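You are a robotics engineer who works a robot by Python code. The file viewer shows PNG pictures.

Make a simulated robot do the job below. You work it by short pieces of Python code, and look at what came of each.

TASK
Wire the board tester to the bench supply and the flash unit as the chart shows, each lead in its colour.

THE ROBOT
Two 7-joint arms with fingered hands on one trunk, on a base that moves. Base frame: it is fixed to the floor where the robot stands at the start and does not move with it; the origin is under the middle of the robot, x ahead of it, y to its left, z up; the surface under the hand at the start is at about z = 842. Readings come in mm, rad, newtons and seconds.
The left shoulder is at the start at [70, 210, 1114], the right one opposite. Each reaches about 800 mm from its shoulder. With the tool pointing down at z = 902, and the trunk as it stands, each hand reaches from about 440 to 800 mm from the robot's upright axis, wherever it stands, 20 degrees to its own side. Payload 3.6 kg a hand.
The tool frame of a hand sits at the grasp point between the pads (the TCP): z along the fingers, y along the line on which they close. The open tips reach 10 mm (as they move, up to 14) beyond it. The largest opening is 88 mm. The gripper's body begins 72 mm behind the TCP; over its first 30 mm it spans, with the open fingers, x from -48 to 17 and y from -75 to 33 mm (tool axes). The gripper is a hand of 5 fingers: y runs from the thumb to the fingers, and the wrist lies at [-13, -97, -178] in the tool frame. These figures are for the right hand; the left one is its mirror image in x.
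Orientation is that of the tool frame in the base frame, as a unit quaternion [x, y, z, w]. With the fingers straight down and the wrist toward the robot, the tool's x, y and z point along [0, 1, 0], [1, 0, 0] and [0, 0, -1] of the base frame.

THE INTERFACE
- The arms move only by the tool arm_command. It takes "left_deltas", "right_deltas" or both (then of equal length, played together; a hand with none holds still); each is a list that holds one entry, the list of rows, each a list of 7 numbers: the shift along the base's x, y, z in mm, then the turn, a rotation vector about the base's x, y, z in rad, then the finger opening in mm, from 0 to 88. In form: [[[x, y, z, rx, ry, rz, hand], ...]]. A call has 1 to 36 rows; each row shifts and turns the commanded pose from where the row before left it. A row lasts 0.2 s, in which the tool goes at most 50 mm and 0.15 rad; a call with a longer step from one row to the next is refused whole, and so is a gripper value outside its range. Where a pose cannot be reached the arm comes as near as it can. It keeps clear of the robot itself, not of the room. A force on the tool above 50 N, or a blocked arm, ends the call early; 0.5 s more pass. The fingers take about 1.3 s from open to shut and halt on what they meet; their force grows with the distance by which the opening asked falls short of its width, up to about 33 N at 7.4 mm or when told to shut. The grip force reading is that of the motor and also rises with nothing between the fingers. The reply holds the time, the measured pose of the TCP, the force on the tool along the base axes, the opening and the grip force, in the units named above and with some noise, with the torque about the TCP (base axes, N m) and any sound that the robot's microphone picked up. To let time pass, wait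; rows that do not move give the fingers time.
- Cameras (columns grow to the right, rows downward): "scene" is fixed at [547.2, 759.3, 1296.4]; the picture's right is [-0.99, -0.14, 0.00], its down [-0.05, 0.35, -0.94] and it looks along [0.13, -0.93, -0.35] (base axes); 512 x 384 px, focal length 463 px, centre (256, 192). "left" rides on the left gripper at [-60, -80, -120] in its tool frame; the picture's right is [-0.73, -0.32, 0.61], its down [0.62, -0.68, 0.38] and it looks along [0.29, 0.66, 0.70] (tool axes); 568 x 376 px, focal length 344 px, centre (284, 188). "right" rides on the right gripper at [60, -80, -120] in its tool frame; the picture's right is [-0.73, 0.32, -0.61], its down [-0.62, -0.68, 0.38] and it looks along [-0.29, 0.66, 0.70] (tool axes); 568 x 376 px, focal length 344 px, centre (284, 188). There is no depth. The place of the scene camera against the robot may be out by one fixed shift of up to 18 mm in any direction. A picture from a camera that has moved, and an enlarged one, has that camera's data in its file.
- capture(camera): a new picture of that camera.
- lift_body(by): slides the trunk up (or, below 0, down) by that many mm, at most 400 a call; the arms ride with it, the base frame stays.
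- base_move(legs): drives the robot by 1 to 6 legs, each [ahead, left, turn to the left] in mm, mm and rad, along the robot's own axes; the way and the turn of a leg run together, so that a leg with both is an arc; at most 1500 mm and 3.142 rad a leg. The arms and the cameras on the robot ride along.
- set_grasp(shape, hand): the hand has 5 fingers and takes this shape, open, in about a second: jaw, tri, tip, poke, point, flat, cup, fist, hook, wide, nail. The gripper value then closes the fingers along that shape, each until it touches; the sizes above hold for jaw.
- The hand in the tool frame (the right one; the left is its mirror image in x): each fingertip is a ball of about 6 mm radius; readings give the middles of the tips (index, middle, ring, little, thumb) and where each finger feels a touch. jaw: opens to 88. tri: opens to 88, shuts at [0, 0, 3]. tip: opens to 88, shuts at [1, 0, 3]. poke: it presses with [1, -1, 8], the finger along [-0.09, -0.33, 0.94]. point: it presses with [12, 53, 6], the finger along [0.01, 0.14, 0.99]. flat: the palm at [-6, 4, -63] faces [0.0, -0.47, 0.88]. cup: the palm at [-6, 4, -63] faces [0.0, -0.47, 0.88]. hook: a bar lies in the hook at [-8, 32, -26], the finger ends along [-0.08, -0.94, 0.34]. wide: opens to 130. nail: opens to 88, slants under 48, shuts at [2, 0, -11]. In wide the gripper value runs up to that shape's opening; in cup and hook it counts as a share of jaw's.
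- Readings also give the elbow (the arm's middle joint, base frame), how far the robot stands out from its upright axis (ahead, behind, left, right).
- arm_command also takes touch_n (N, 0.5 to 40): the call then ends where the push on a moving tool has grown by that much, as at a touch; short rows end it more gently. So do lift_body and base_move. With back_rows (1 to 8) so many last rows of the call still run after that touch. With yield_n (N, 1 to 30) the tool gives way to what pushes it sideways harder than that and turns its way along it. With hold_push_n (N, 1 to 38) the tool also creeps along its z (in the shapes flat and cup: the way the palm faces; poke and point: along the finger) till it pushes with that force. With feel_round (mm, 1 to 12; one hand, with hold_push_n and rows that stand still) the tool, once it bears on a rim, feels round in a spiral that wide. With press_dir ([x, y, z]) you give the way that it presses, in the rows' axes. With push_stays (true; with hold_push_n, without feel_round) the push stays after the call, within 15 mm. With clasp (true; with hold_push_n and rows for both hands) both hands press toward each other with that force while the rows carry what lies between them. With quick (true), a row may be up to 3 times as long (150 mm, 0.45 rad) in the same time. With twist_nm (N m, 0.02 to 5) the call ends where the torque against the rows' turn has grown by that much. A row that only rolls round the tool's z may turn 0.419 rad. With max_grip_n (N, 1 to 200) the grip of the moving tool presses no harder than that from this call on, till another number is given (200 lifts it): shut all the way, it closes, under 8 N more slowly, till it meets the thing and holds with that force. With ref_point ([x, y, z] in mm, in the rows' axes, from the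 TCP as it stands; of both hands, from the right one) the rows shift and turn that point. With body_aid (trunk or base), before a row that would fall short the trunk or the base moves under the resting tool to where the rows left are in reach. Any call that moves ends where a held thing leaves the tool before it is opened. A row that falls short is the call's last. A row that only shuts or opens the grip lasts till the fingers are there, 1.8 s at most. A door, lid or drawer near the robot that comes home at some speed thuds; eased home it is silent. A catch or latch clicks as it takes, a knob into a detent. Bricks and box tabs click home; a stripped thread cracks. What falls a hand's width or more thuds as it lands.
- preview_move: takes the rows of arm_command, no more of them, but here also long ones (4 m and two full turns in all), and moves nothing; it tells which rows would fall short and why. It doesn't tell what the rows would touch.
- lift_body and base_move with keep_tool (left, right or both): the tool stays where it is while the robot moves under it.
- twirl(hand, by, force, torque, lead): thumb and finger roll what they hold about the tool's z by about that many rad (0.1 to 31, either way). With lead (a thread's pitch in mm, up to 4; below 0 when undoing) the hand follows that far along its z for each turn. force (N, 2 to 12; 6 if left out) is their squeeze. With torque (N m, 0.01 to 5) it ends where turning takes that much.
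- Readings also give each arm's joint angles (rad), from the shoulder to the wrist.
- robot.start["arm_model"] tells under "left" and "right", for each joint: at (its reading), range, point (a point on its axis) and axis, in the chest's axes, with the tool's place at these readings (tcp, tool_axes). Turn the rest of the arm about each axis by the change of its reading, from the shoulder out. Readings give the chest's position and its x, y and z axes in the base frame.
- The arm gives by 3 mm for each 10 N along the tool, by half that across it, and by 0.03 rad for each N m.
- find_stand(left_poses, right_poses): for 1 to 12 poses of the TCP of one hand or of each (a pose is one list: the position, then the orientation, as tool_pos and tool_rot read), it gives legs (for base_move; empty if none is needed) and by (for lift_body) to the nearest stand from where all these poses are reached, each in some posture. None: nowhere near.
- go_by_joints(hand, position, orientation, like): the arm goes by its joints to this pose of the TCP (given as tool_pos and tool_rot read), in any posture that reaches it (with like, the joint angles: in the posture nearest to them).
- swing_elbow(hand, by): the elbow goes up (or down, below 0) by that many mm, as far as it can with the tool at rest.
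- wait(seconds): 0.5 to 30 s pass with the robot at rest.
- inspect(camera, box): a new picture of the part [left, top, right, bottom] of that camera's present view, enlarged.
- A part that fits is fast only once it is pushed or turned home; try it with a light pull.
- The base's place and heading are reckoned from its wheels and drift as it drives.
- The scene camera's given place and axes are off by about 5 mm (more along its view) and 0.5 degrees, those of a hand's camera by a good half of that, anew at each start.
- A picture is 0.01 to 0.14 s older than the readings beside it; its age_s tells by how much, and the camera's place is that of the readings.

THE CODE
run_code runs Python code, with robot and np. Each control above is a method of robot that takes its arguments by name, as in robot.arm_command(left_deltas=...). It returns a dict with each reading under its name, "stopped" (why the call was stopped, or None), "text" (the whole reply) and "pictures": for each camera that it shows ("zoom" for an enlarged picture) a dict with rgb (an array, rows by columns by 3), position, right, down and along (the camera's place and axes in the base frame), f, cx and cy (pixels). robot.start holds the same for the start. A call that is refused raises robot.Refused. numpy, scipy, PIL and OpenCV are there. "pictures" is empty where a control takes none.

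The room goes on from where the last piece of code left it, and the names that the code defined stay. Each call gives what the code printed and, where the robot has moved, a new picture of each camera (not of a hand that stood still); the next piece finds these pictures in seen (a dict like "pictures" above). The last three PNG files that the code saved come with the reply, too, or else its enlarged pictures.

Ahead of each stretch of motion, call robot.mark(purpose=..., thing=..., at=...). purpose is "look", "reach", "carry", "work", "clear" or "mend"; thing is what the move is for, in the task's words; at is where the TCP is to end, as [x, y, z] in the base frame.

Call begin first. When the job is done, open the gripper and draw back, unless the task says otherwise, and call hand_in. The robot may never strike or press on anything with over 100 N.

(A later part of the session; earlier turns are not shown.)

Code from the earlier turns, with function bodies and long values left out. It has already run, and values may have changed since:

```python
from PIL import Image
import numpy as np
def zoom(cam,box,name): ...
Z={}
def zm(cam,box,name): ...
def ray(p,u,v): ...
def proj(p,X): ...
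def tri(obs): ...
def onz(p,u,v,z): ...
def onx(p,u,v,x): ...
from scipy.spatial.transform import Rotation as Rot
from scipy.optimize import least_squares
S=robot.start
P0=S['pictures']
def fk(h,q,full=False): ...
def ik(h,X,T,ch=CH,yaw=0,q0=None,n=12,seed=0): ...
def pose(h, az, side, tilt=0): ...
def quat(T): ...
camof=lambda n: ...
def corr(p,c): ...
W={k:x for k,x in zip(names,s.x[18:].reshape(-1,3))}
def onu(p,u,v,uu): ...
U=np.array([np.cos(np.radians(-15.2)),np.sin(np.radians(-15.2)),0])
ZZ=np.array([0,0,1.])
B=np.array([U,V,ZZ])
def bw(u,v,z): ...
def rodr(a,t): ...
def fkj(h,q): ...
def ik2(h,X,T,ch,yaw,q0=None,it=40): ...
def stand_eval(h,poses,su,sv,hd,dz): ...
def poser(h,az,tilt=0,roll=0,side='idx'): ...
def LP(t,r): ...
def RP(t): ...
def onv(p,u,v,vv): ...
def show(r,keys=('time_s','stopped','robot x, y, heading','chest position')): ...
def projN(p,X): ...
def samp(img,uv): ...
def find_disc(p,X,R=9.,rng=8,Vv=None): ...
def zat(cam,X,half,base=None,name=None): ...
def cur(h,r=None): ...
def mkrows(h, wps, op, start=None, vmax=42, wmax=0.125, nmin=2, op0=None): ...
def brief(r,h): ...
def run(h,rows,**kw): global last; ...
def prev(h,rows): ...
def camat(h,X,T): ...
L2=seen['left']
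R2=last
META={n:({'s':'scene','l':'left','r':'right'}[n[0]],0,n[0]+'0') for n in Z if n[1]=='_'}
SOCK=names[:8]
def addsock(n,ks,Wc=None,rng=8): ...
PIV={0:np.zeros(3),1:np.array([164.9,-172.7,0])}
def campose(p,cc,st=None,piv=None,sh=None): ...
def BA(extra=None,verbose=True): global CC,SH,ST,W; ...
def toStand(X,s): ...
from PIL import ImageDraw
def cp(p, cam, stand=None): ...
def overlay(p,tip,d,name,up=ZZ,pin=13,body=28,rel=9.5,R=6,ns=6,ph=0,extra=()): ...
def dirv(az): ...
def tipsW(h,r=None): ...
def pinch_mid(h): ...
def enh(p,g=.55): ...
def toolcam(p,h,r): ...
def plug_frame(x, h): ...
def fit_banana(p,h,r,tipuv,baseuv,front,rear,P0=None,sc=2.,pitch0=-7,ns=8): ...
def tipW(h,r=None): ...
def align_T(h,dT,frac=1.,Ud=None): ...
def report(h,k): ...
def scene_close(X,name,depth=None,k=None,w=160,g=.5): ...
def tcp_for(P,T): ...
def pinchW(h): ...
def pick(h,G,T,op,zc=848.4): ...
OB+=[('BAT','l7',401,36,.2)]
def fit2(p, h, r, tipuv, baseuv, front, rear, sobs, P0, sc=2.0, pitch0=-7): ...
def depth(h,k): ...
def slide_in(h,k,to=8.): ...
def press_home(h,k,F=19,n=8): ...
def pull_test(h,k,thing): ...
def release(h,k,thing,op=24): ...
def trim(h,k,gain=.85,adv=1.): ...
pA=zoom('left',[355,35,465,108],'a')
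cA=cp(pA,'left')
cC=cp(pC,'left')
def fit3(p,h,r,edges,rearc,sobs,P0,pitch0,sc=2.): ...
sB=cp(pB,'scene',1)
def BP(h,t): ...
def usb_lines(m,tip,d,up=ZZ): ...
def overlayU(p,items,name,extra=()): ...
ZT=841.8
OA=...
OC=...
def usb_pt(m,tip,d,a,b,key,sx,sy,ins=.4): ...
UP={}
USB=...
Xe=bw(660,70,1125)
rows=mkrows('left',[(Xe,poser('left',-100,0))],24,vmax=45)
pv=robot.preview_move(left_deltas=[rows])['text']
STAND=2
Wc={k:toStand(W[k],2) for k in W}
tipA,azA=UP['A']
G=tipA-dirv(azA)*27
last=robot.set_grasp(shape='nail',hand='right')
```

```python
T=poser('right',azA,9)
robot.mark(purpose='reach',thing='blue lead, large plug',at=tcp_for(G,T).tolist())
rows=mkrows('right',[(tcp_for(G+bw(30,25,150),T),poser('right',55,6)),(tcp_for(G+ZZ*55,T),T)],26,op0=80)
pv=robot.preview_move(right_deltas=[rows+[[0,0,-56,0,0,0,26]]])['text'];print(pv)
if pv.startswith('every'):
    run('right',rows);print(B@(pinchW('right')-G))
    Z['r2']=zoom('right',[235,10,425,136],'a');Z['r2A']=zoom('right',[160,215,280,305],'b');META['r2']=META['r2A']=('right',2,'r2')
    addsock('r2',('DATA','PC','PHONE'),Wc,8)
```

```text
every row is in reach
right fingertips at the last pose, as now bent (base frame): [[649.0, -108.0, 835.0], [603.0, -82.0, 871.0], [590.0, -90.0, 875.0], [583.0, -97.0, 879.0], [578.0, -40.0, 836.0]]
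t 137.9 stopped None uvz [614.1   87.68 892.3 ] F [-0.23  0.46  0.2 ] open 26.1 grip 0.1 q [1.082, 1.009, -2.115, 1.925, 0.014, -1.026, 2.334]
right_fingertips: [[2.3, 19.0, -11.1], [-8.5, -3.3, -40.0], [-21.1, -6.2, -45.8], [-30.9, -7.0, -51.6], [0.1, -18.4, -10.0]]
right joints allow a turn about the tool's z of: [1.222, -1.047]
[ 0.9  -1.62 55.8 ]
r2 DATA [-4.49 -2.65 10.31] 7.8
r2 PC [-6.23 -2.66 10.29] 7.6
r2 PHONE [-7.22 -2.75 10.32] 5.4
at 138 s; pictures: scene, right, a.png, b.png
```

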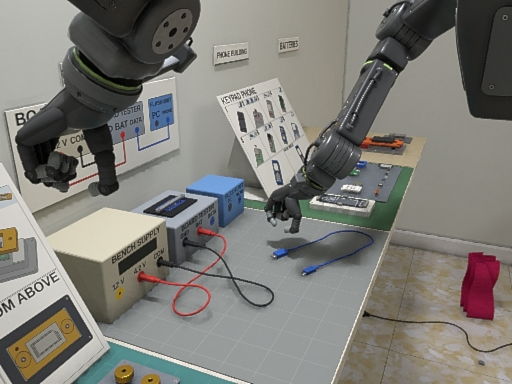

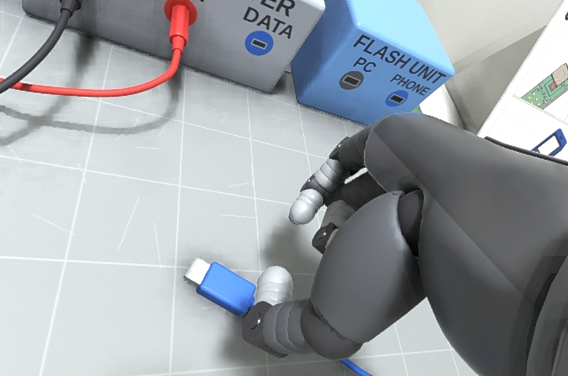

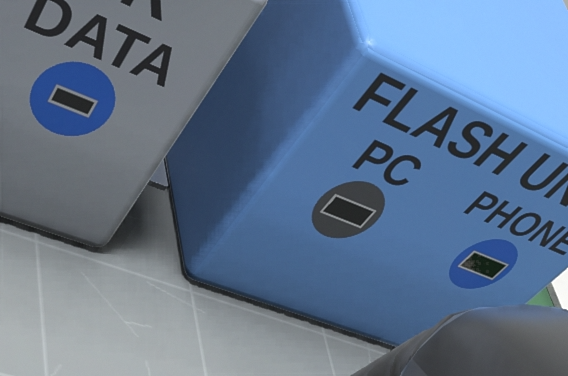

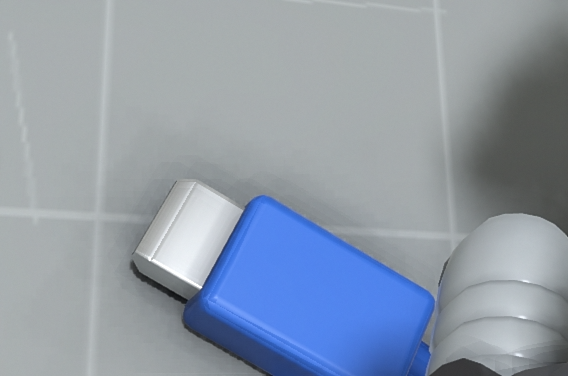

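```python
Z['lA']=pA;META['lA']=('left',1,'lA')
W['Ac1']=tipA-dirv(azA)*1.2+dirv(azA+90)*6+ZZ*2.2;W['Ac2']=W['Ac1']-dirv(azA+90)*12
OB+=[('Ac1','lA',92,299,.3),('Ac2','lA',76,223,.3),('Ac1','r2A',150,259,.3),('Ac2','r2A',197,181,.3)]
BA();Wc={k:toStand(W[k],2) for k in W}
for k in SOCK+['Ac1','Ac2']:print(k,B@Wc[k])
def s1to2(X):
    Xw=rodr(ZZ,ST[1][2])@(X-PIV[1])+PIV[1]+np.array([*ST[1][:2],0]);return toStand(Xw,2)
tipA2=s1to2(tipA)+dirv(azA)*.7;az2=azA+np.degrees(ST[1][2]-ST[2][2]);print(B@tipA2,az2)
overlayU(cp(Z['r2A'],'right'),[(USB['A'],tipA2,dirv(az2))],'b')
zoom('right',[350,68,445,131],'a');zoom('right',[212,12,307,75],'c');
```

```text
cost 23.7 n 106
scene [5.22 6.93 2.39] [ 0.23 -0.36 -0.02]
left [ 1.09 -2.4  -0.22] [-0.01  0.14  0.09]
right [-1.01 -1.27 -0.45] [-0.01  0.02  0.15]
stand 0 [0. 0.] 0.0
stand 1 [-1.07 -0.97] 0.12536719334023955
stand 2 [-0.44 -2.49] 0.41763018559363785
l0 [-0.06  0.08  0.1 ] [ 0.04 -0.03  0.01]
l1 [-0.14 -0.09 -0.21] [-0.01  0.06 -0.03]
l10 [-0.04 -0.15  0.04] [-0.04  0.   -0.02]
l2 [-0.   -0.    0.03] [-0.01 -0.01  0.02]
l3 [-0.1   0.12  0.13] [0.02 0.01 0.01]
l4 [ 0.05 -0.05 -0.01] [-0. -0.  0.]
l6 [0.27 0.02 0.07] [ 0.   -0.02  0.01]
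l7 [-0.13 -0.12 -0.11] [-0.    0.02 -0.02]
lA [ 0.06  0.13 -0.03] [ 0.01 -0.    0.01]
r0 [ 0.07 -0.07  0.15] [-0.01 -0.04 -0.03]
r2 [ 0.04  0.14 -0.13] [0.03 0.01 0.03]
12V [774.98 383.55 883.62]
4.2 [774.64 328.77 883.67]
COM [774.29 274.01 883.72]
GND [773.89 189.18 883.74]
BAT [773.6  134.25 883.75]
DATA [773.27  79.41 883.73]
PC [772.8   -4.65 883.68]
PHONE [772.52 -56.7  883.69]
Ac1 [614.71 115.49 849.92]
Ac2 [624.64 109.91 850.44]
[622.95 113.34 846.03] 46.053265112206105
at 138 s; pictures: b.png, a.png, c.png
```

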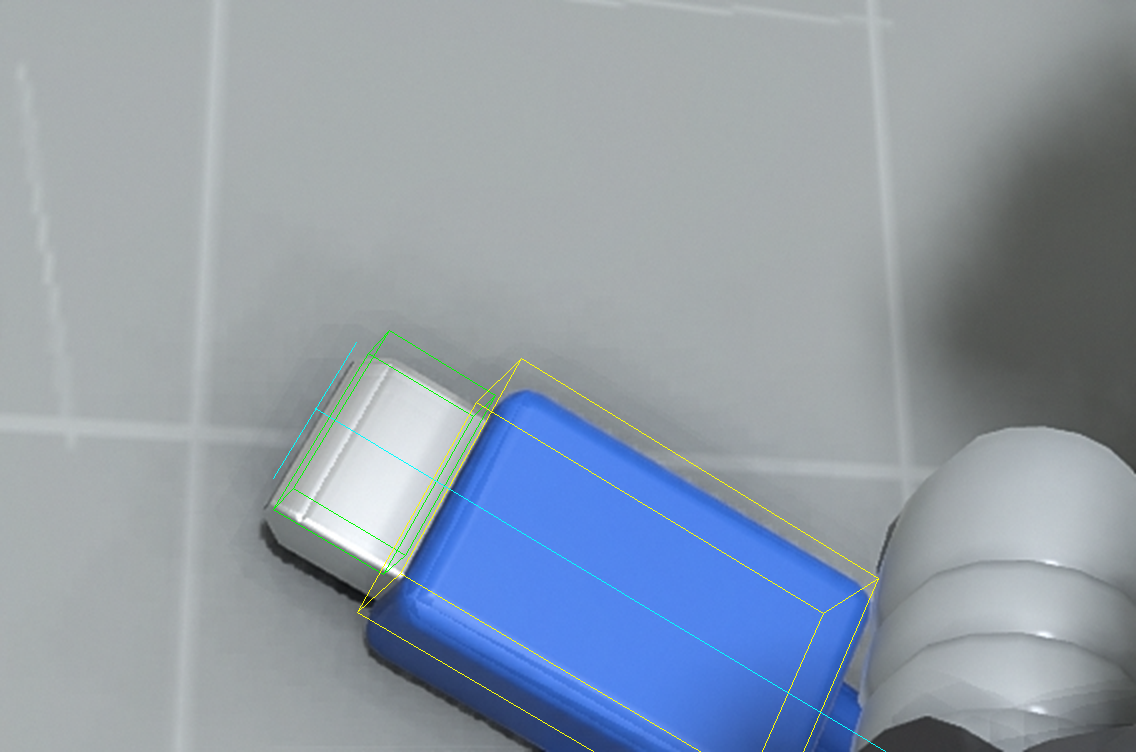

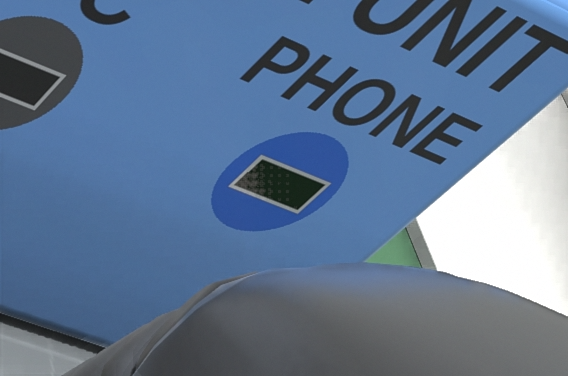

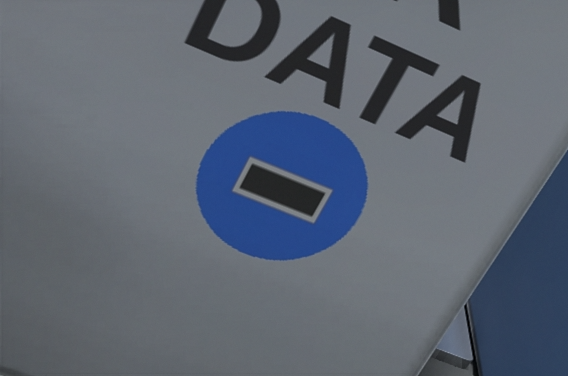

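```python
cr=cp(Z['r2A'],'right');m=(onz(cr,150,259,848.4)+onz(cr,197,181,848.4))/2;tipA2=m+dirv(az2)*1.9;print(B@tipA2)
G=tipA2-dirv(az2)*28.5;G[2]=848;T=poser('right',az2,9)
def pick(h,G,T,op,zc=848.4):
    X,Tm=cur(h);d=G-pinchW(h);dz=zc+1.8-pinchW(h)[2];rv=Rot.from_matrix(T@Tm.T).as_rotvec()
    w=[.35,.45,.2] if dz>-30 else [.2,.33,.27,.13,.07];n=len(w);lw=[.5,.4]+[0]*(n-2)
    run(h,[[d[0]*lw[i],d[1]*lw[i],dz*w[i],*(rv*(.5 if i<2 else 0)),op] for i in range(n)]);print('  off',B@(pinchW(h)-G))
    for i in range(3):
        run(h,[[0,0,0,0,0,0,op]]*(4 if i==0 else 2),hold_push_n=3);print('  off',B@(pinchW(h)-G))
        t=last.get(h+'_touch')
        if t and t[0] is not None and t[4] is not None or last[h+'_ft_force'][2]>2:break
    else: return False
    run(h,[[0,0,0,0,0,0,0]]*3,hold_push_n=3,max_grip_n=5)
    return True
ok=pick('right',G,T,26)
Z['r3']=zoom('right',[345,10,470,110],'a');META['r3']=('right',2,'r3');p0=zoom('right',[195,180,325,290],'b');r0=last
t=last.get('right_touch')
if ok and t and t[0] and t[4]:
    robot.mark(purpose='carry',thing='blue lead, large plug to PHONE',at=(Wc['PHONE']-U*20-ZZ*11).tolist())
    run('right',[[0,0,5,0,0,0,0],[0,0,8,0,0,0,0],[0,0,8,0,0,0,0]])
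p=zoom('right',[195,180,325,290],'c')
```

```text
[621.29 113.63 848.4 ]
t 139.4 stopped None uvz [606.3   89.29 840.4 ] F [-0.13 -0.66 -0.9 ] open 26.1 grip 0.0 q [0.953, 0.902, -2.101, 1.742, -0.063, -0.983, 2.433]
right_fingertips: [[2.3, 19.0, -11.1], [-8.5, -3.3, -40.0], [-21.1, -6.2, -45.8], [-30.9, -7.0, -51.6], [0.1, -18.4, -10.0]]
right joints allow a turn about the tool's z of: [1.396, -1.047]
  off [-1.31  1.17  3.9 ]
t 140.4 stopped None uvz [606.82  88.91 837.6 ] F [-0.13  0.48  2.  ] open 26.1 grip 0.1 q [0.946, 0.894, -2.1, 1.73, -0.065, -0.979, 2.436]
right_mean force: [-0.09, 0.04, 0.01]
right_fingertips: [[2.3, 19.0, -11.1], [-8.5, -3.3, -40.0], [-21.1, -6.2, -45.8], [-30.9, -7.0, -51.6], [1.1, -19.2, -12.0]]
right_touch: [-, -, -, -, [-2.4, -14.7, -4.6]]
right joints allow a turn about the tool's z of: [1.396, -1.047]
  off [-0.79  0.8   1.1 ]
t 140.9 stopped None uvz [606.94  88.84 837.1 ] F [-0.5  -0.45  3.7 ] open 26.8 grip 0.0 q [0.944, 0.894, -2.098, 1.728, -0.066, -0.977, 2.436]
right_mean force: [0.02, -0.18, 1.78]
right_fingertips: [[2.3, 19.0, -11.1], [-8.5, -3.3, -40.0], [-21.1, -6.2, -45.8], [-30.9, -7.0, -51.6], [1.3, -21.0, -12.7]]
right_touch: [[-0.9, 16.5, -5.4], -, -, -, [-2.4, -17.3, -4.9]]
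right joints allow a turn about the tool's z of: [1.396, -1.047]
  off [-0.67  0.73  0.6 ]
t 142.2 stopped None uvz [605.79  90.39 836.1 ] F [ 0.28 -0.65  1.5 ] open 14.5 grip 5.2 q [0.942, 0.894, -2.098, 1.726, -0.066, -0.977, 2.438]
right_mean force: [-0.33, -0.17, 2.95]
right_fingertips: [[2.3, 11.0, -10.7], [-8.6, -3.2, -42.5], [-21.8, -5.4, -48.9], [-30.2, -7.5, -54.3], [2.1, -13.6, -11.6]]
right_touch: [[2.2, 9.3, -8.0], -, -, -, [2.2, -10.4, -10.9]]
right joints allow a turn about the tool's z of: [1.396, -1.047]
t 143.5 stopped None uvz [607.03  89.28 857.  ] F [-0.22  0.04 -0.4 ] open 12.8 grip 2.8 q [0.976, 0.937, -2.089, 1.805, -0.042, -1.005, 2.395]
right_fingertips: [[1.9, 10.9, -9.9], [-8.0, -3.2, -45.1], [-21.5, -4.4, -52.1], [-31.5, -5.6, -56.9], [1.6, -15.4, -12.1]]
right_touch: [[2.0, 7.0, -9.5], -, -, -, [1.0, -10.0, -12.2]]
right joints allow a turn about the tool's z of: [1.396, -1.047]
at 143 s; pictures: scene, right, a.png, b.png, c.png
```

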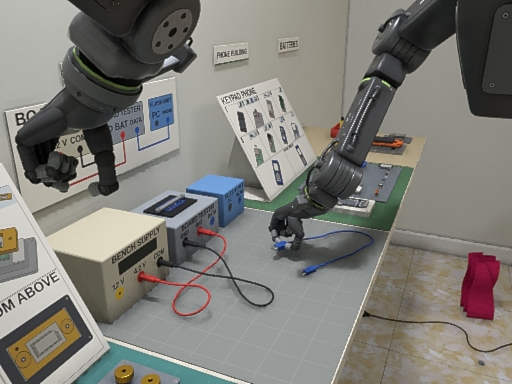

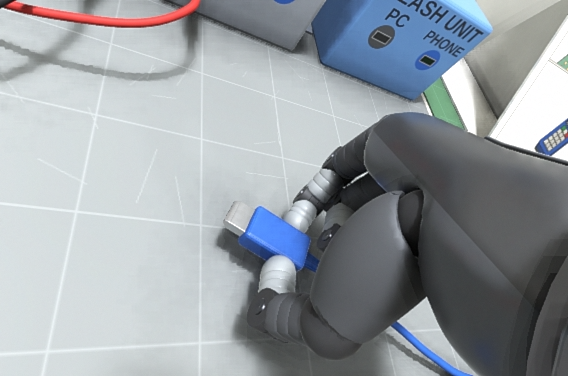

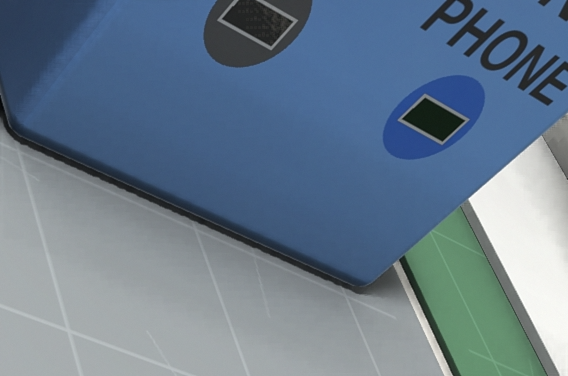

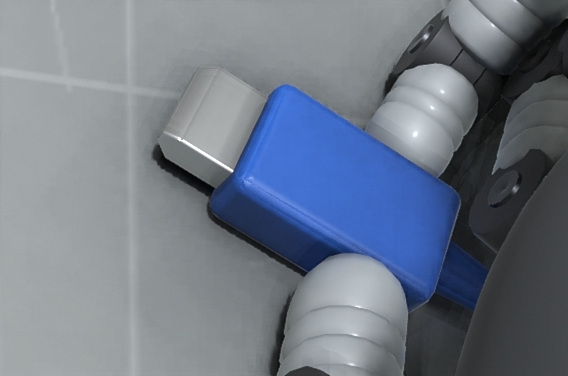

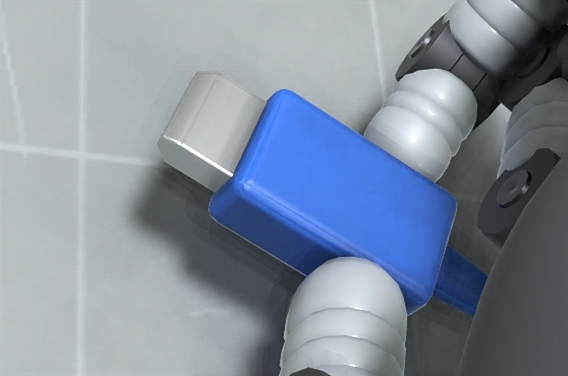

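```python
Z['r4']=zoom('right',[345,10,470,93],'a');META['r4']=('right',2,'r4')
addsock('r3',('PHONE',),Wc,4);addsock('r4',('PC','PHONE'),Wc,4);OB+=[('PC','r3',258,21,.25)]
Image.fromarray(enh(p,1.3)['rgb']).resize((1136,752),Image.LANCZOS).save('c.png')
q2=scene_close(pinchW('right')+dirv(46)*8,'b',None,w=160,g=.8)
```

```text
r3 PHONE [ 0.7   0.35 10.06] 6.2
r4 PC [-0.24  0.32 10.11] 9.2
r4 PHONE [ 0.01  0.46 10.11] 6.5
at 143 s; pictures: a.png, c.png, b.png
```

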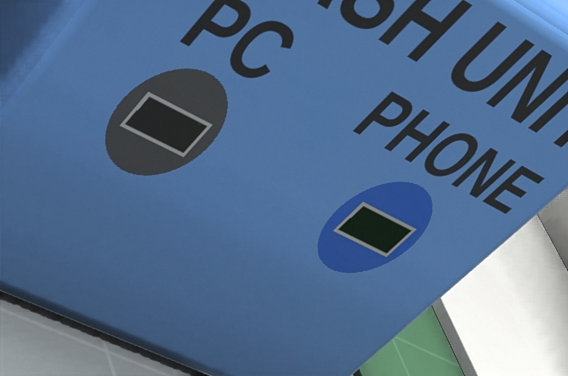

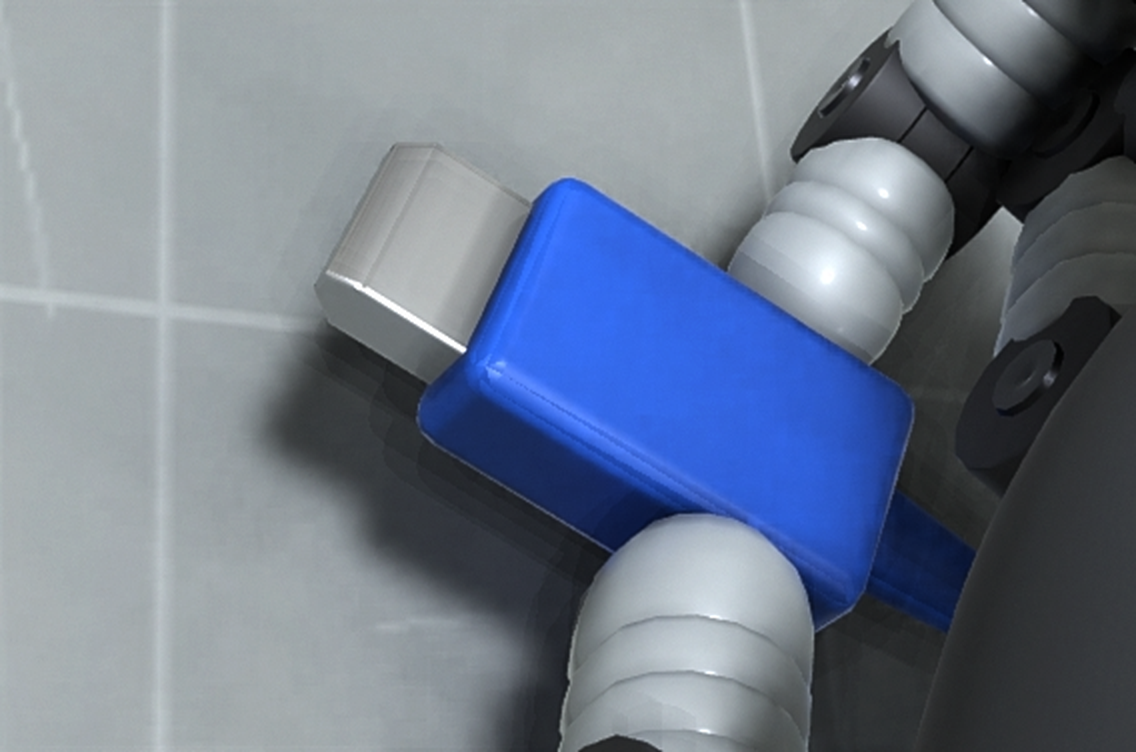

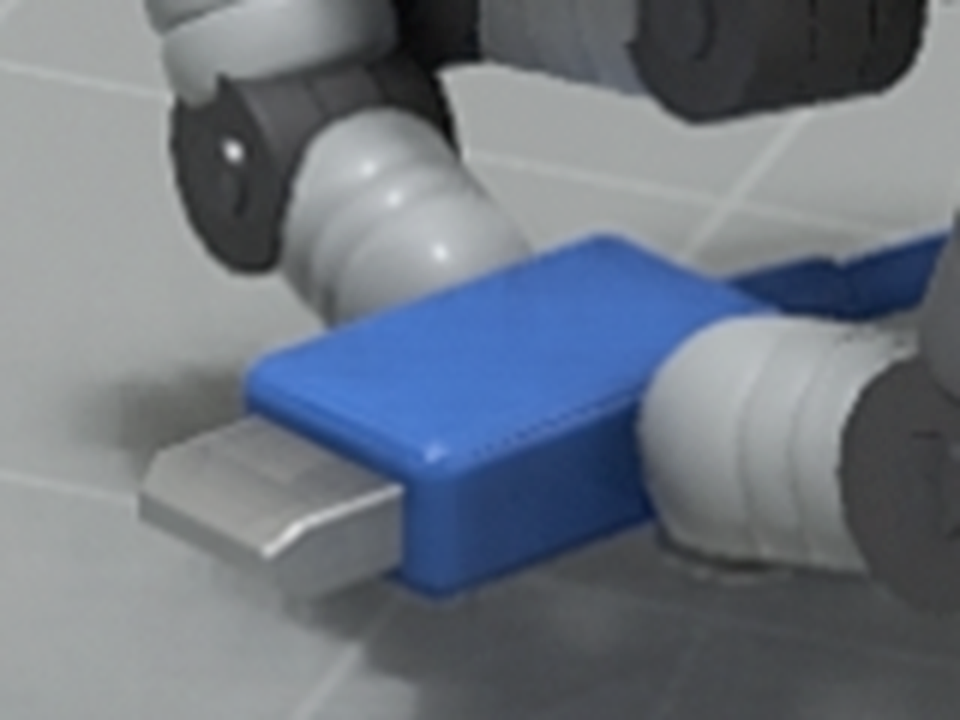

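```python
USB['A']['ch']=1.9;USB['C']['ch']=1.5
def usb_pt(m,tip,d,a,b,key,sx,sy,ins=.4):
    if key in'tc':return tip-d*(m['ch'] if key=='c' else 0)+a*sx*m['mw']/2+b*sy*m['mh']/2
    if key=='m':return tip-d*m['ml']+a*sx*m['mw']/2+b*sy*m['mh']/2
    if key=='e':return tip-d*(m['ml']+m['bl']+m['rl'])
    s=m['ml']+ins if key=='f' else m['ml']+m['bl']-ins
    return tip-d*s+a*sx*(m['bw']/2-ins)+b*sy*(m['bh']/2-ins)
def rawscene(q):
    o=dict(q);o.update({k:P0['scene'][k] for k in('position','right','down','along')});return o
Z['r4A']=p;META['r4A']=('right',2,'r4');Z['s4A']=rawscene(q2);META['s4A']=('scene',0,'s0')
HO=[('c',1,1,(362,286)),('c',-1,1,(435,146)),('c',1,-1,(330,324)),('m',1,1,(466,352)),('m',-1,1,(530,205)),('f',1,1,(486,370)),('f',-1,1,(568,181)),('f',1,-1,(421,420)),('r',-1,1,(912,405)),('r',1,1,(855,600))]
SO=[('c',1,1,(298,528)),('c',-1,1,(162,450)),('m',1,1,(400,488)),('f',1,1,(434,465)),('f',-1,1,(250,378)),('f',1,-1,(435,597)),('r',-1,1,(604,236)),('e',0,0,(835,292))]
for nm,a,b in(('Ah1',HO[0],SO[0]),('Ah2',HO[1],SO[1]),('Ah3',HO[3],SO[2])):
    OB+=[(nm,'r4A',a[3][0]/2,a[3][1]/2,.25),(nm,'s4A',b[3][0]/2,b[3][1]/2,.3)]
BA();Wc={k:toStand(W[k],2) for k in W}
for k in('DATA','PC','PHONE'):print(k,B@Wc[k])
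def fitU(k,h,r,p,HO,q,SO,P0_,pitch0=-9,hs=.5):
    m=USB[k];c=toolcam(p,h,r);Xh,Tm=cur(h,r);q=cp(rawscene(q),'scene',STAND) if q is not None else None
    def fr(x):
        tip,d,a,b=plug_frame(x,h);return tip,d,a*np.cos(x[6])+b*np.sin(x[6]),b*np.cos(x[6])-a*np.sin(x[6])
    def res(x):
        F=fr(x);o=[]
        for key,sx,sy,uv in HO:
            X=usb_pt(m,*F,key,sx,sy);o.append((proj(c,X)-np.array(uv)/2)*np.linalg.norm(X-c['position'])/c['f']/(.2 if key in'cm' else .3))
        for key,sx,sy,uv in SO:
            X=Xh+x[7:10]+Tm@usb_pt(m,*F,key,sx,sy);o.append((proj(q,X)-np.array(uv)/2)*np.linalg.norm(X-q['position'])/q['f']/.35)
        o+=[(x[:3]-P0_)/[.3,1.2,1.5],[(x[4]-np.radians(pitch0))/.15,x[5]/.15,x[6]/.15],x[7:10]/hs]
        return np.concatenate(o)
    s=least_squares(res,np.r_[P0_,28,np.radians(pitch0),0,0,0,0,0]);x=s.x;tip,d,a,b=fr(x);sd=np.sqrt(np.diag(np.linalg.inv(s.jac.T@s.jac)))
    print('cost',round(s.cost,1),'P',x[:3],'s',round(x[3],1),'pitch,yaw,roll',np.degrees(x[4:7]),'sd',np.degrees(sd[4:7]),'hand off',B@x[7:10],'tip',tip)
    overlayU(cp(p,h),[(m,Xh+Tm@tip,Tm@d,Tm@b)],'a')
    if q is not None:overlayU(q,[(m,Xh+x[7:10]+Tm@tip,Tm@d,Tm@b)],'b')
    return tip+Tm.T@x[7:10],d,b
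tipT,dT,bT=fitU('A','right',last,p,HO,q2,SO,np.array([1.7,-1.7,-10.5]))
Tm=cur('right')[1];print(B@tipW('right'),B@(Tm@dT),B@(Tm@bT))
```

```text
cost 29.5 n 117
scene [5.52 6.52 1.72] [ 0.21 -0.38  0.04]
left [ 1.06 -2.33 -0.23] [0.01 0.13 0.12]
right [-0.93 -1.29  0.06] [-0.02  0.01  0.19]
stand 0 [0. 0.] 0.0
stand 1 [-0.83 -0.82] 0.10418193936631537
stand 2 [ 0.42 -1.39] 0.258289468077803
l0 [-0.02  0.07  0.11] [ 0.04 -0.05  0.  ]
l1 [-0.16 -0.07 -0.31] [-0.    0.07 -0.03]
l10 [-0.07 -0.11  0.02] [-0.03  0.01 -0.02]
l2 [-0.   -0.03  0.07] [-0.01 -0.01  0.02]
l3 [-0.1   0.13  0.13] [0.03 0.01 0.01]
l4 [ 0.04 -0.03  0.02] [-0.   -0.    0.01]
l6 [ 0.26 -0.01  0.1 ] [-0.   -0.03  0.01]
l7 [-0.13 -0.15 -0.09] [-0.    0.02 -0.03]
lA [ 0.08  0.18 -0.05] [ 0.02 -0.    0.02]
r0 [ 0.03 -0.07  0.23] [-0.01 -0.05 -0.02]
r2 [0.34 0.26 0.01] [ 0.01 -0.02  0.1 ]
r3 [-0.24 -0.07 -0.04] [ 0.    0.02 -0.06]
r4 [-0.02 -0.08 -0.18] [ 0.03  0.03 -0.03]
DATA [773.56  79.7  883.94]
PC [773.23  -4.27 883.88]
PHONE [773.11 -56.24 883.86]
cost 11.4 P [ 1.69 -1.04 -8.53] s 29.1 pitch,yaw,roll [-8.14  1.7   3.29] sd [0.47 0.37 0.83] hand off [ 0.12  0.26 -0.46] tip [30.47 -1.89 -4.41]
[619.71 116.24 865.53] [0.46 0.89 0.01] [ 0.04 -0.03  1.  ]
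at 143 s; pictures: a.png, b.png
```

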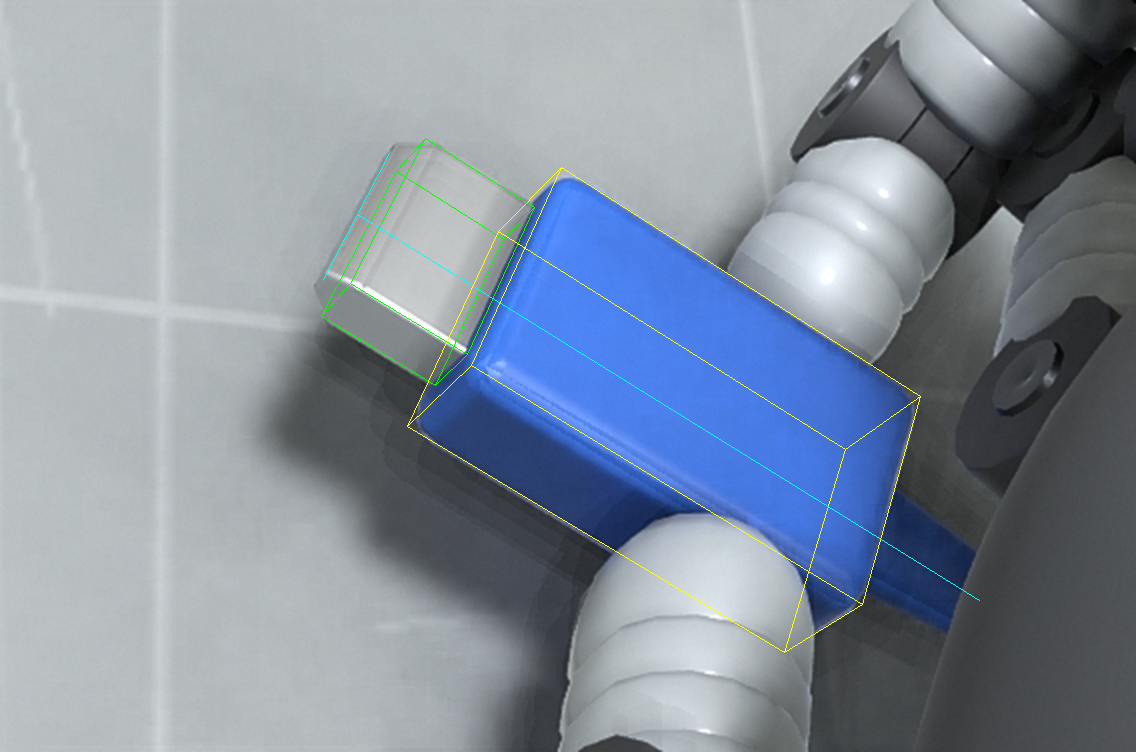

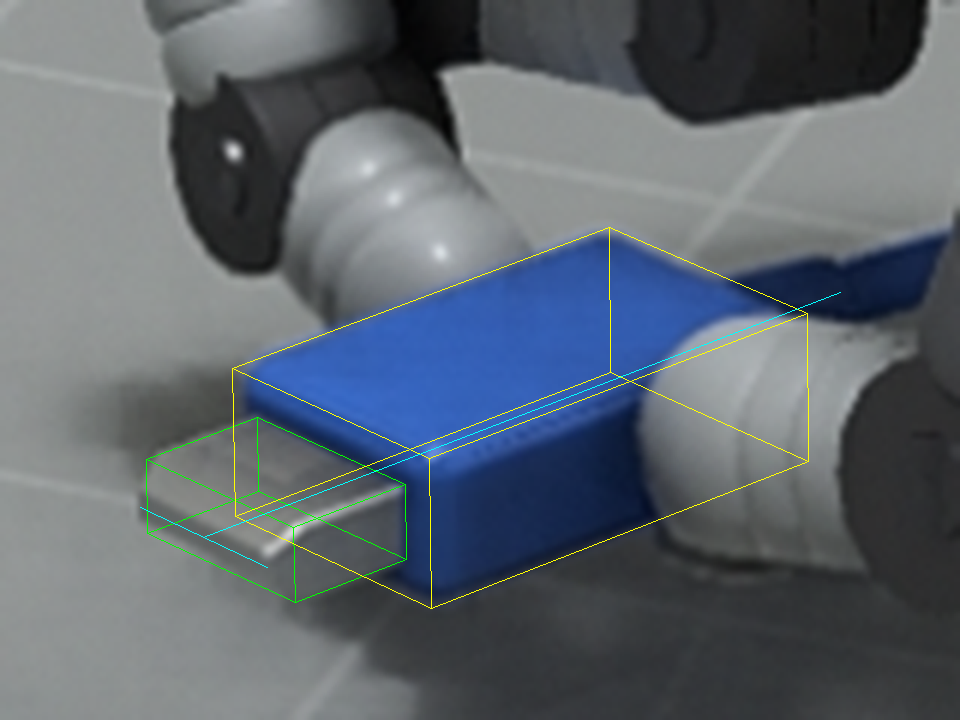

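```python
U2=dirv(-15.39);V2=np.cross(ZZ,U2)
def T_for(dT,bT):
    M=np.c_[dT,np.cross(bT,dT),bT];return np.c_[U2,V2,ZZ]@M.T
def reportU(h,k):
    Tm=cur(h)[1];d=Tm@dT;b=Tm@bT
    print('tip-socket uvz',B@(tipW(h)-Wc[k]),'yaw,pitch,roll',np.degrees([d@V2,d[2],-b@V2]))
T=T_for(dT,bT);Xp=Wc['PHONE']-U2*22-T@tipT
T1=poser('right',25,9)
rows=mkrows('right',[(tcp_for(bw(640,45,885),T1),T1),(Xp,T)],0,vmax=25)
pv=robot.preview_move(right_deltas=[rows+[[*(U*36),0,0,0,0]]])['text'];print(len(rows),pv)
if pv.startswith('every row'):
    run('right',rows+[[0,0,0,0,0,0,0]],max_grip_n=18);reportU('right','PHONE')
    p=zoom('right',[195,180,325,290],'a');Image.fromarray(enh(p,1.)['rgb']).resize((1136,752),Image.LANCZOS).save('a.png')
    q2=scene_close(Wc['PHONE']-U*33,'b',None,w=200,g=.7)
    Z['r5']=zoom('right',[90,110,310,290],'c');META['r5']=('right',2,'r5')
```

```text
11 every row is in reach
right fingertips at the last pose, as now bent (base frame): [[712.0, -264.0, 886.0], [702.0, -245.0, 919.0], [690.0, -238.0, 924.0], [680.0, -234.0, 927.0], [720.0, -239.0, 887.0]]
t 146.2 stopped None uvz [720.59 -57.89 874.4 ] F [0.33 0.3  0.  ] open 11.0 grip 8.1 q [1.002, 0.735, -1.78, 1.127, 0.689, -1.241, 2.513]
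right_fingertips: [[3.5, 9.9, -10.2], [-6.8, -1.6, -49.0], [-21.6, -3.7, -55.3], [-31.3, -4.0, -60.2], [2.0, -13.6, -11.1]]
right_touch: [[2.9, 7.1, -10.0], -, -, -, [1.4, -10.1, -9.7]]
right joints allow a turn about the tool's z of: [0.873, -1.745]
tip-socket uvz [-22.69  -0.18  -1.2 ] yaw,pitch,roll [0.28 0.17 0.34]
at 146 s; pictures: scene, right, a.png, b.png, c.png
```

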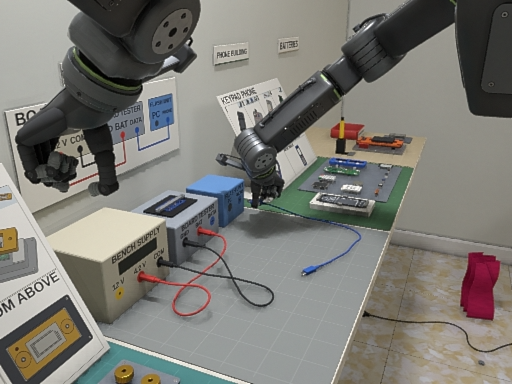

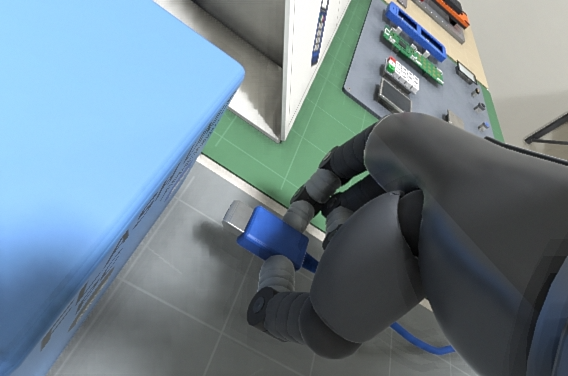

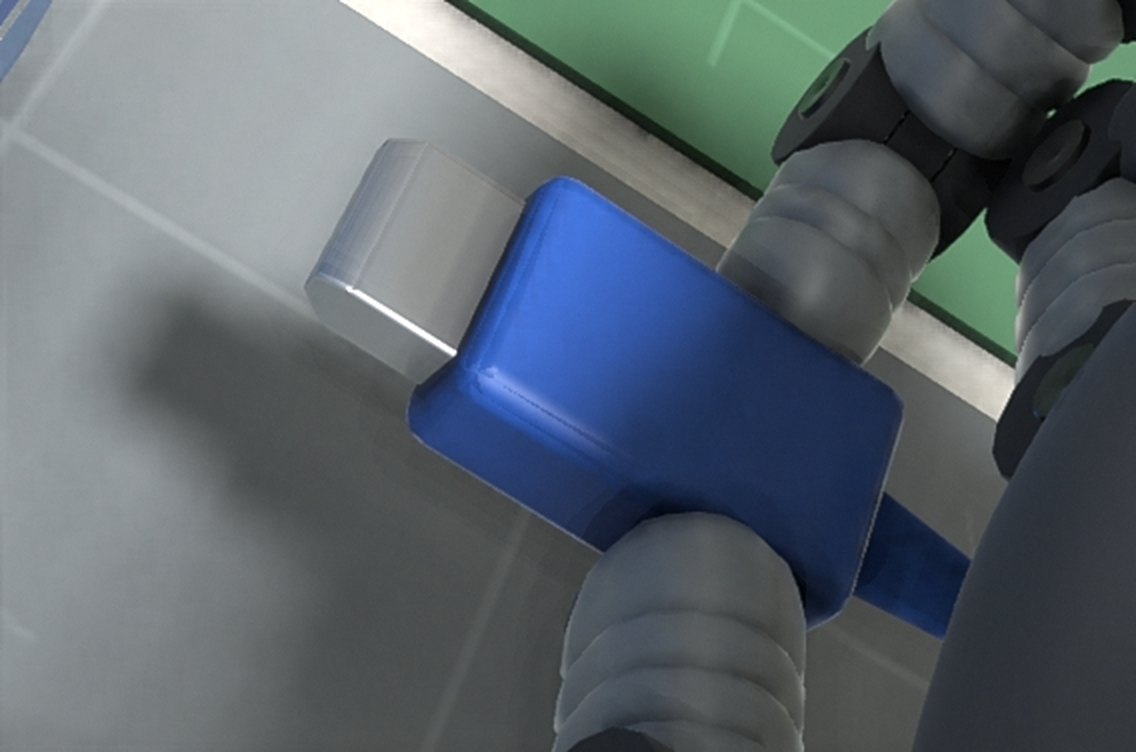

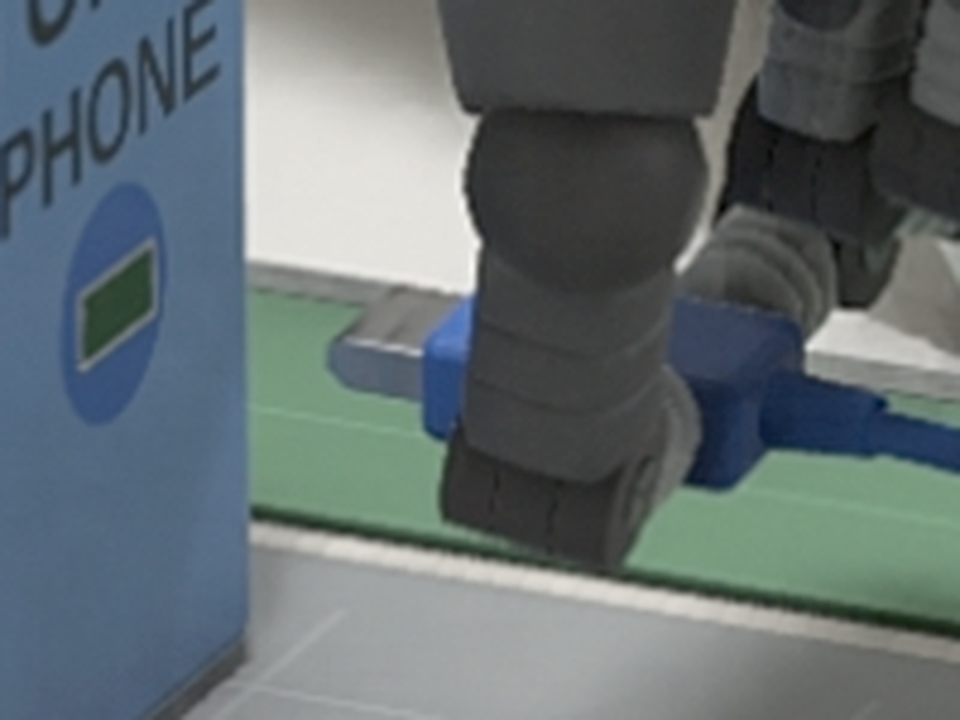

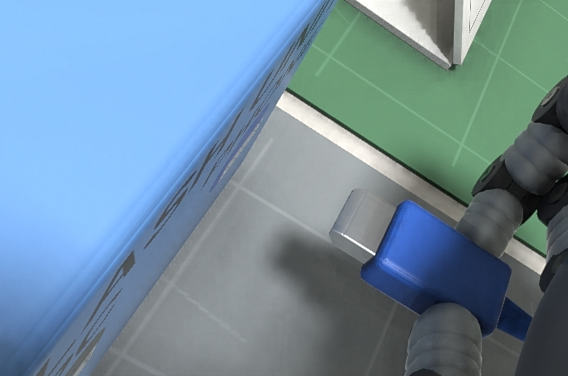

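```python
HO=[('c',1,1,(349,288)),('c',-1,1,(425,142)),('c',1,-1,(320,322)),('m',1,1,(456,354)),('m',-1,1,(524,203)),('f',1,1,(476,372)),('f',-1,1,(562,179)),('f',1,-1,(411,420)),('r',-1,1,(902,404)),('r',1,1,(843,600))]
SO=[('c',1,1,(350,339)),('c',-1,1,(393,289)),('c',1,-1,(350,387)),('f',1,1,(428,342)),('f',1,-1,(428,433)),('r',-1,1,(798,322)),('r',1,-1,(727,488)),('e',0,0,(876,428))]
tipT,dT,bT=fitU('A','right',last,p,HO,q2,SO,np.array([2.3,-1.6,-9.]),hs=.7);reportU('right','PHONE')
print('socket scene',2*proj(q2,Wc['PHONE']),'corners',[B@(onu(q2,u/2,v/2,Wc['PHONE']@U)-Wc['PHONE']) for u,v in((80,295),(154,238),(157,313),(80,370))])
c5=cp(Z['r5'],'right');print(proj(c5,Wc['PHONE']),proj(c5,Wc['PC']))
```

```text
cost 23.0 P [  2.31   0.42 -10.36] s 29.6 pitch,yaw,roll [-7.35  1.81  1.9 ] sd [0.5  0.45 0.89] hand off [ 1.12  0.73 -1.06] tip [31.68 -0.51 -6.57]
tip-socket uvz [-21.01  -0.74   0.57] yaw,pitch,roll [ 0.43  0.95 -1.07]
socket scene [114.67 306.51] corners [array([-0.  ,  6.73,  3.41]), array([-0.  , -7.42,  3.34]), array([-0.  , -7.78, -3.42]), array([-0.  ,  6.97, -3.07])]
[236.33 159.26] [ 54.23 408.14]
at 146 s; pictures: a.png, b.png
```

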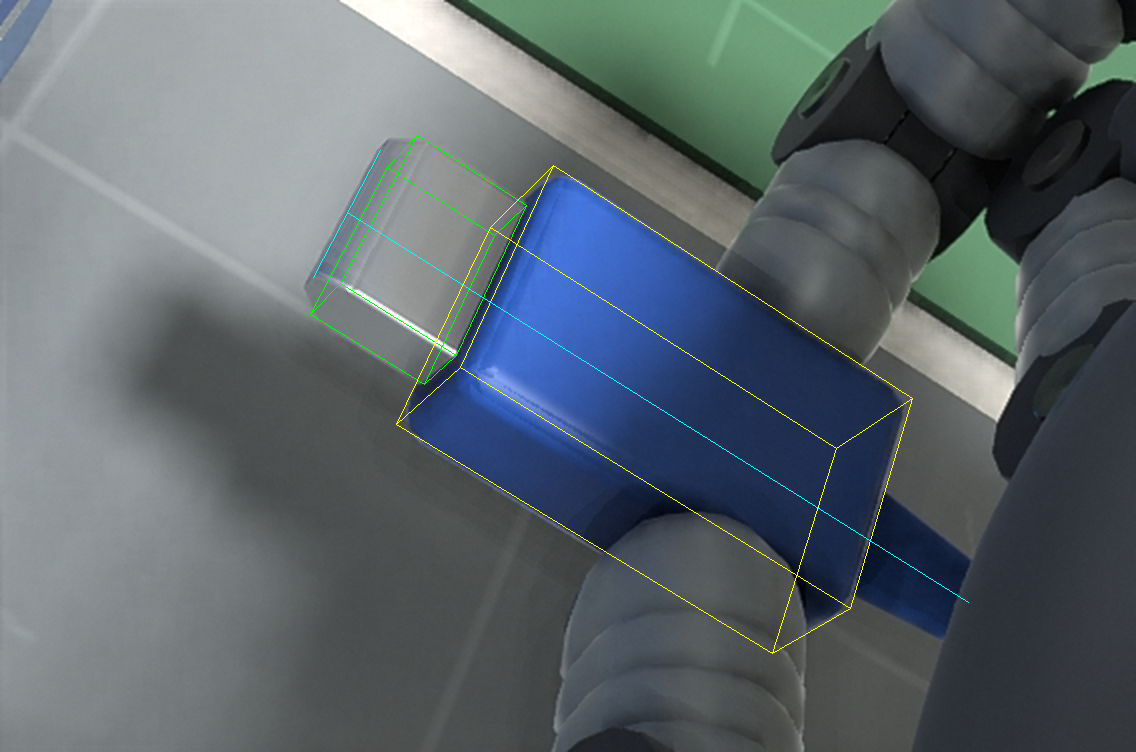

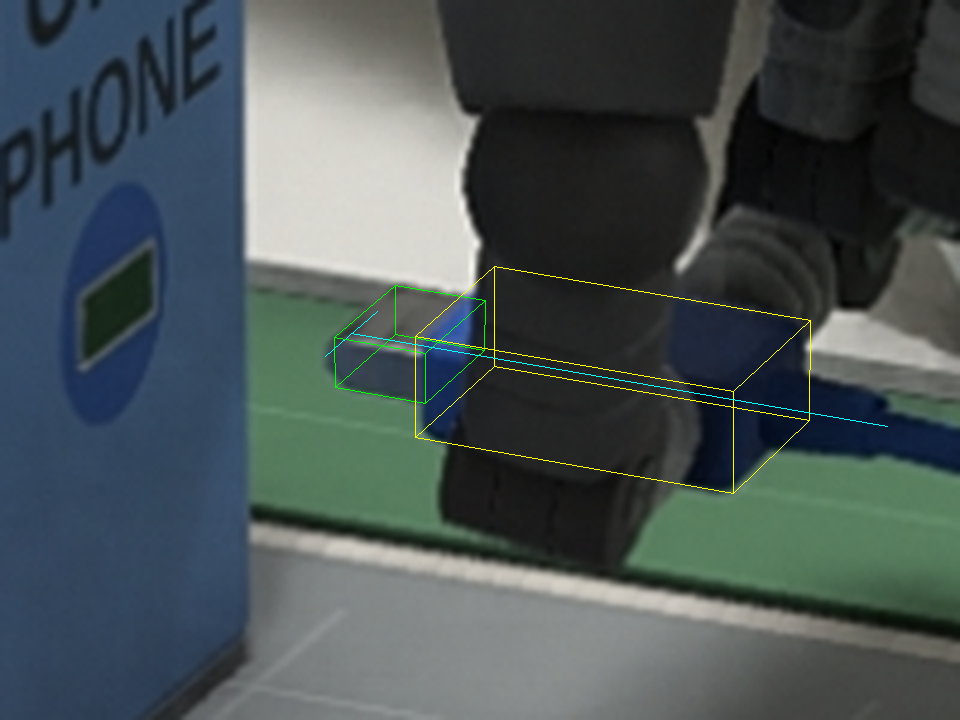

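```python
def rel(p,h,r):
    X,T=cur(h,r);return T.T@(p['position']-X),T.T@np.c_[p['right'],p['down'],p['along']]
prs=[(P0['right'],S),(p0,r0),(p,last),(seen['right'],last)]
for a,b in prs:
    x,M=rel(a,'right',b);print(x,np.degrees(Rot.from_matrix(M).as_rotvec()))
x,M=rel(P0['left'],'left',S);print(x,np.degrees(Rot.from_matrix(M).as_rotvec()))
x,M=rel(L2,'left',R2);print(x,np.degrees(Rot.from_matrix(M).as_rotvec()))
print(p['position'],Z['r5']['position'],seen['right']['position'])
```

```text
[  59.47  -79.07 -118.7 ] [-39.46  45.62 136.06]
[  59.22  -78.49 -120.86] [-39.31  45.54 136.13]
[  59.88  -79.84 -121.77] [-39.28  45.82 136.04]
[  59.88  -79.84 -121.77] [-39.28  45.82 136.04]
[ -59.31  -78.62 -118.9 ] [ -39.25  -45.49 -136.18]
[ -58.    -78.46 -119.3 ] [ -39.23  -45.52 -135.97]
[ 744.7 -174.6  999.7] [ 744.7 -174.6  999.7] [ 744.7 -174.6  999.7]
at 146 s; pictures: none, as the robot has not moved
```

```python
MOUNT={h:rel(P0[h],h,S) for h in('left','right')}
MOUNT['right']=(np.array([59.45,-78.9,-118.85]),MOUNT['right'][1]);MOUNT['left']=(np.array([-59.45,-78.9,-118.85]),MOUNT['left'][1])
def settle(h):
    global last
    c=robot.capture(camera=h)['pictures'][h];M=np.c_[c['right'],c['down'],c['along']]
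    R=Rot.from_matrix(M@MOUNT[h][1].T);X=c['position']-R.as_matrix()@MOUNT[h][0]
    old=np.array(last[h+'_tool_pos']);last=dict(last);last[h+'_tool_pos']=X.tolist();last[h+'_tool_rot']=R.as_quat().tolist();print('  settled by',B@(X-old))
settle('right');print('vs commanded',B@(cur('right')[0]-Xp))
tipT,dT,bT=fitU('A','right',last,p,HO,q2,SO,np.array([2.3,-1.6,-9.]),hs=.5);reportU('right','PHONE')
```

```text
settled by [0.45 0.76 2.97]
vs commanded [-0.21  0.41  1.67]
cost 26.7 P [ 2.3   0.84 -7.6 ] s 28.9 pitch,yaw,roll [-7.52  1.69  2.08] sd [0.5  0.45 0.88] hand off [ 0.91  0.78 -1.15] tip [30.92 -0.   -3.82]
tip-socket uvz [-21.15  -0.49   0.73] yaw,pitch,roll [ 0.38  0.93 -0.98]
at 146 s; pictures: a.png, b.png
```

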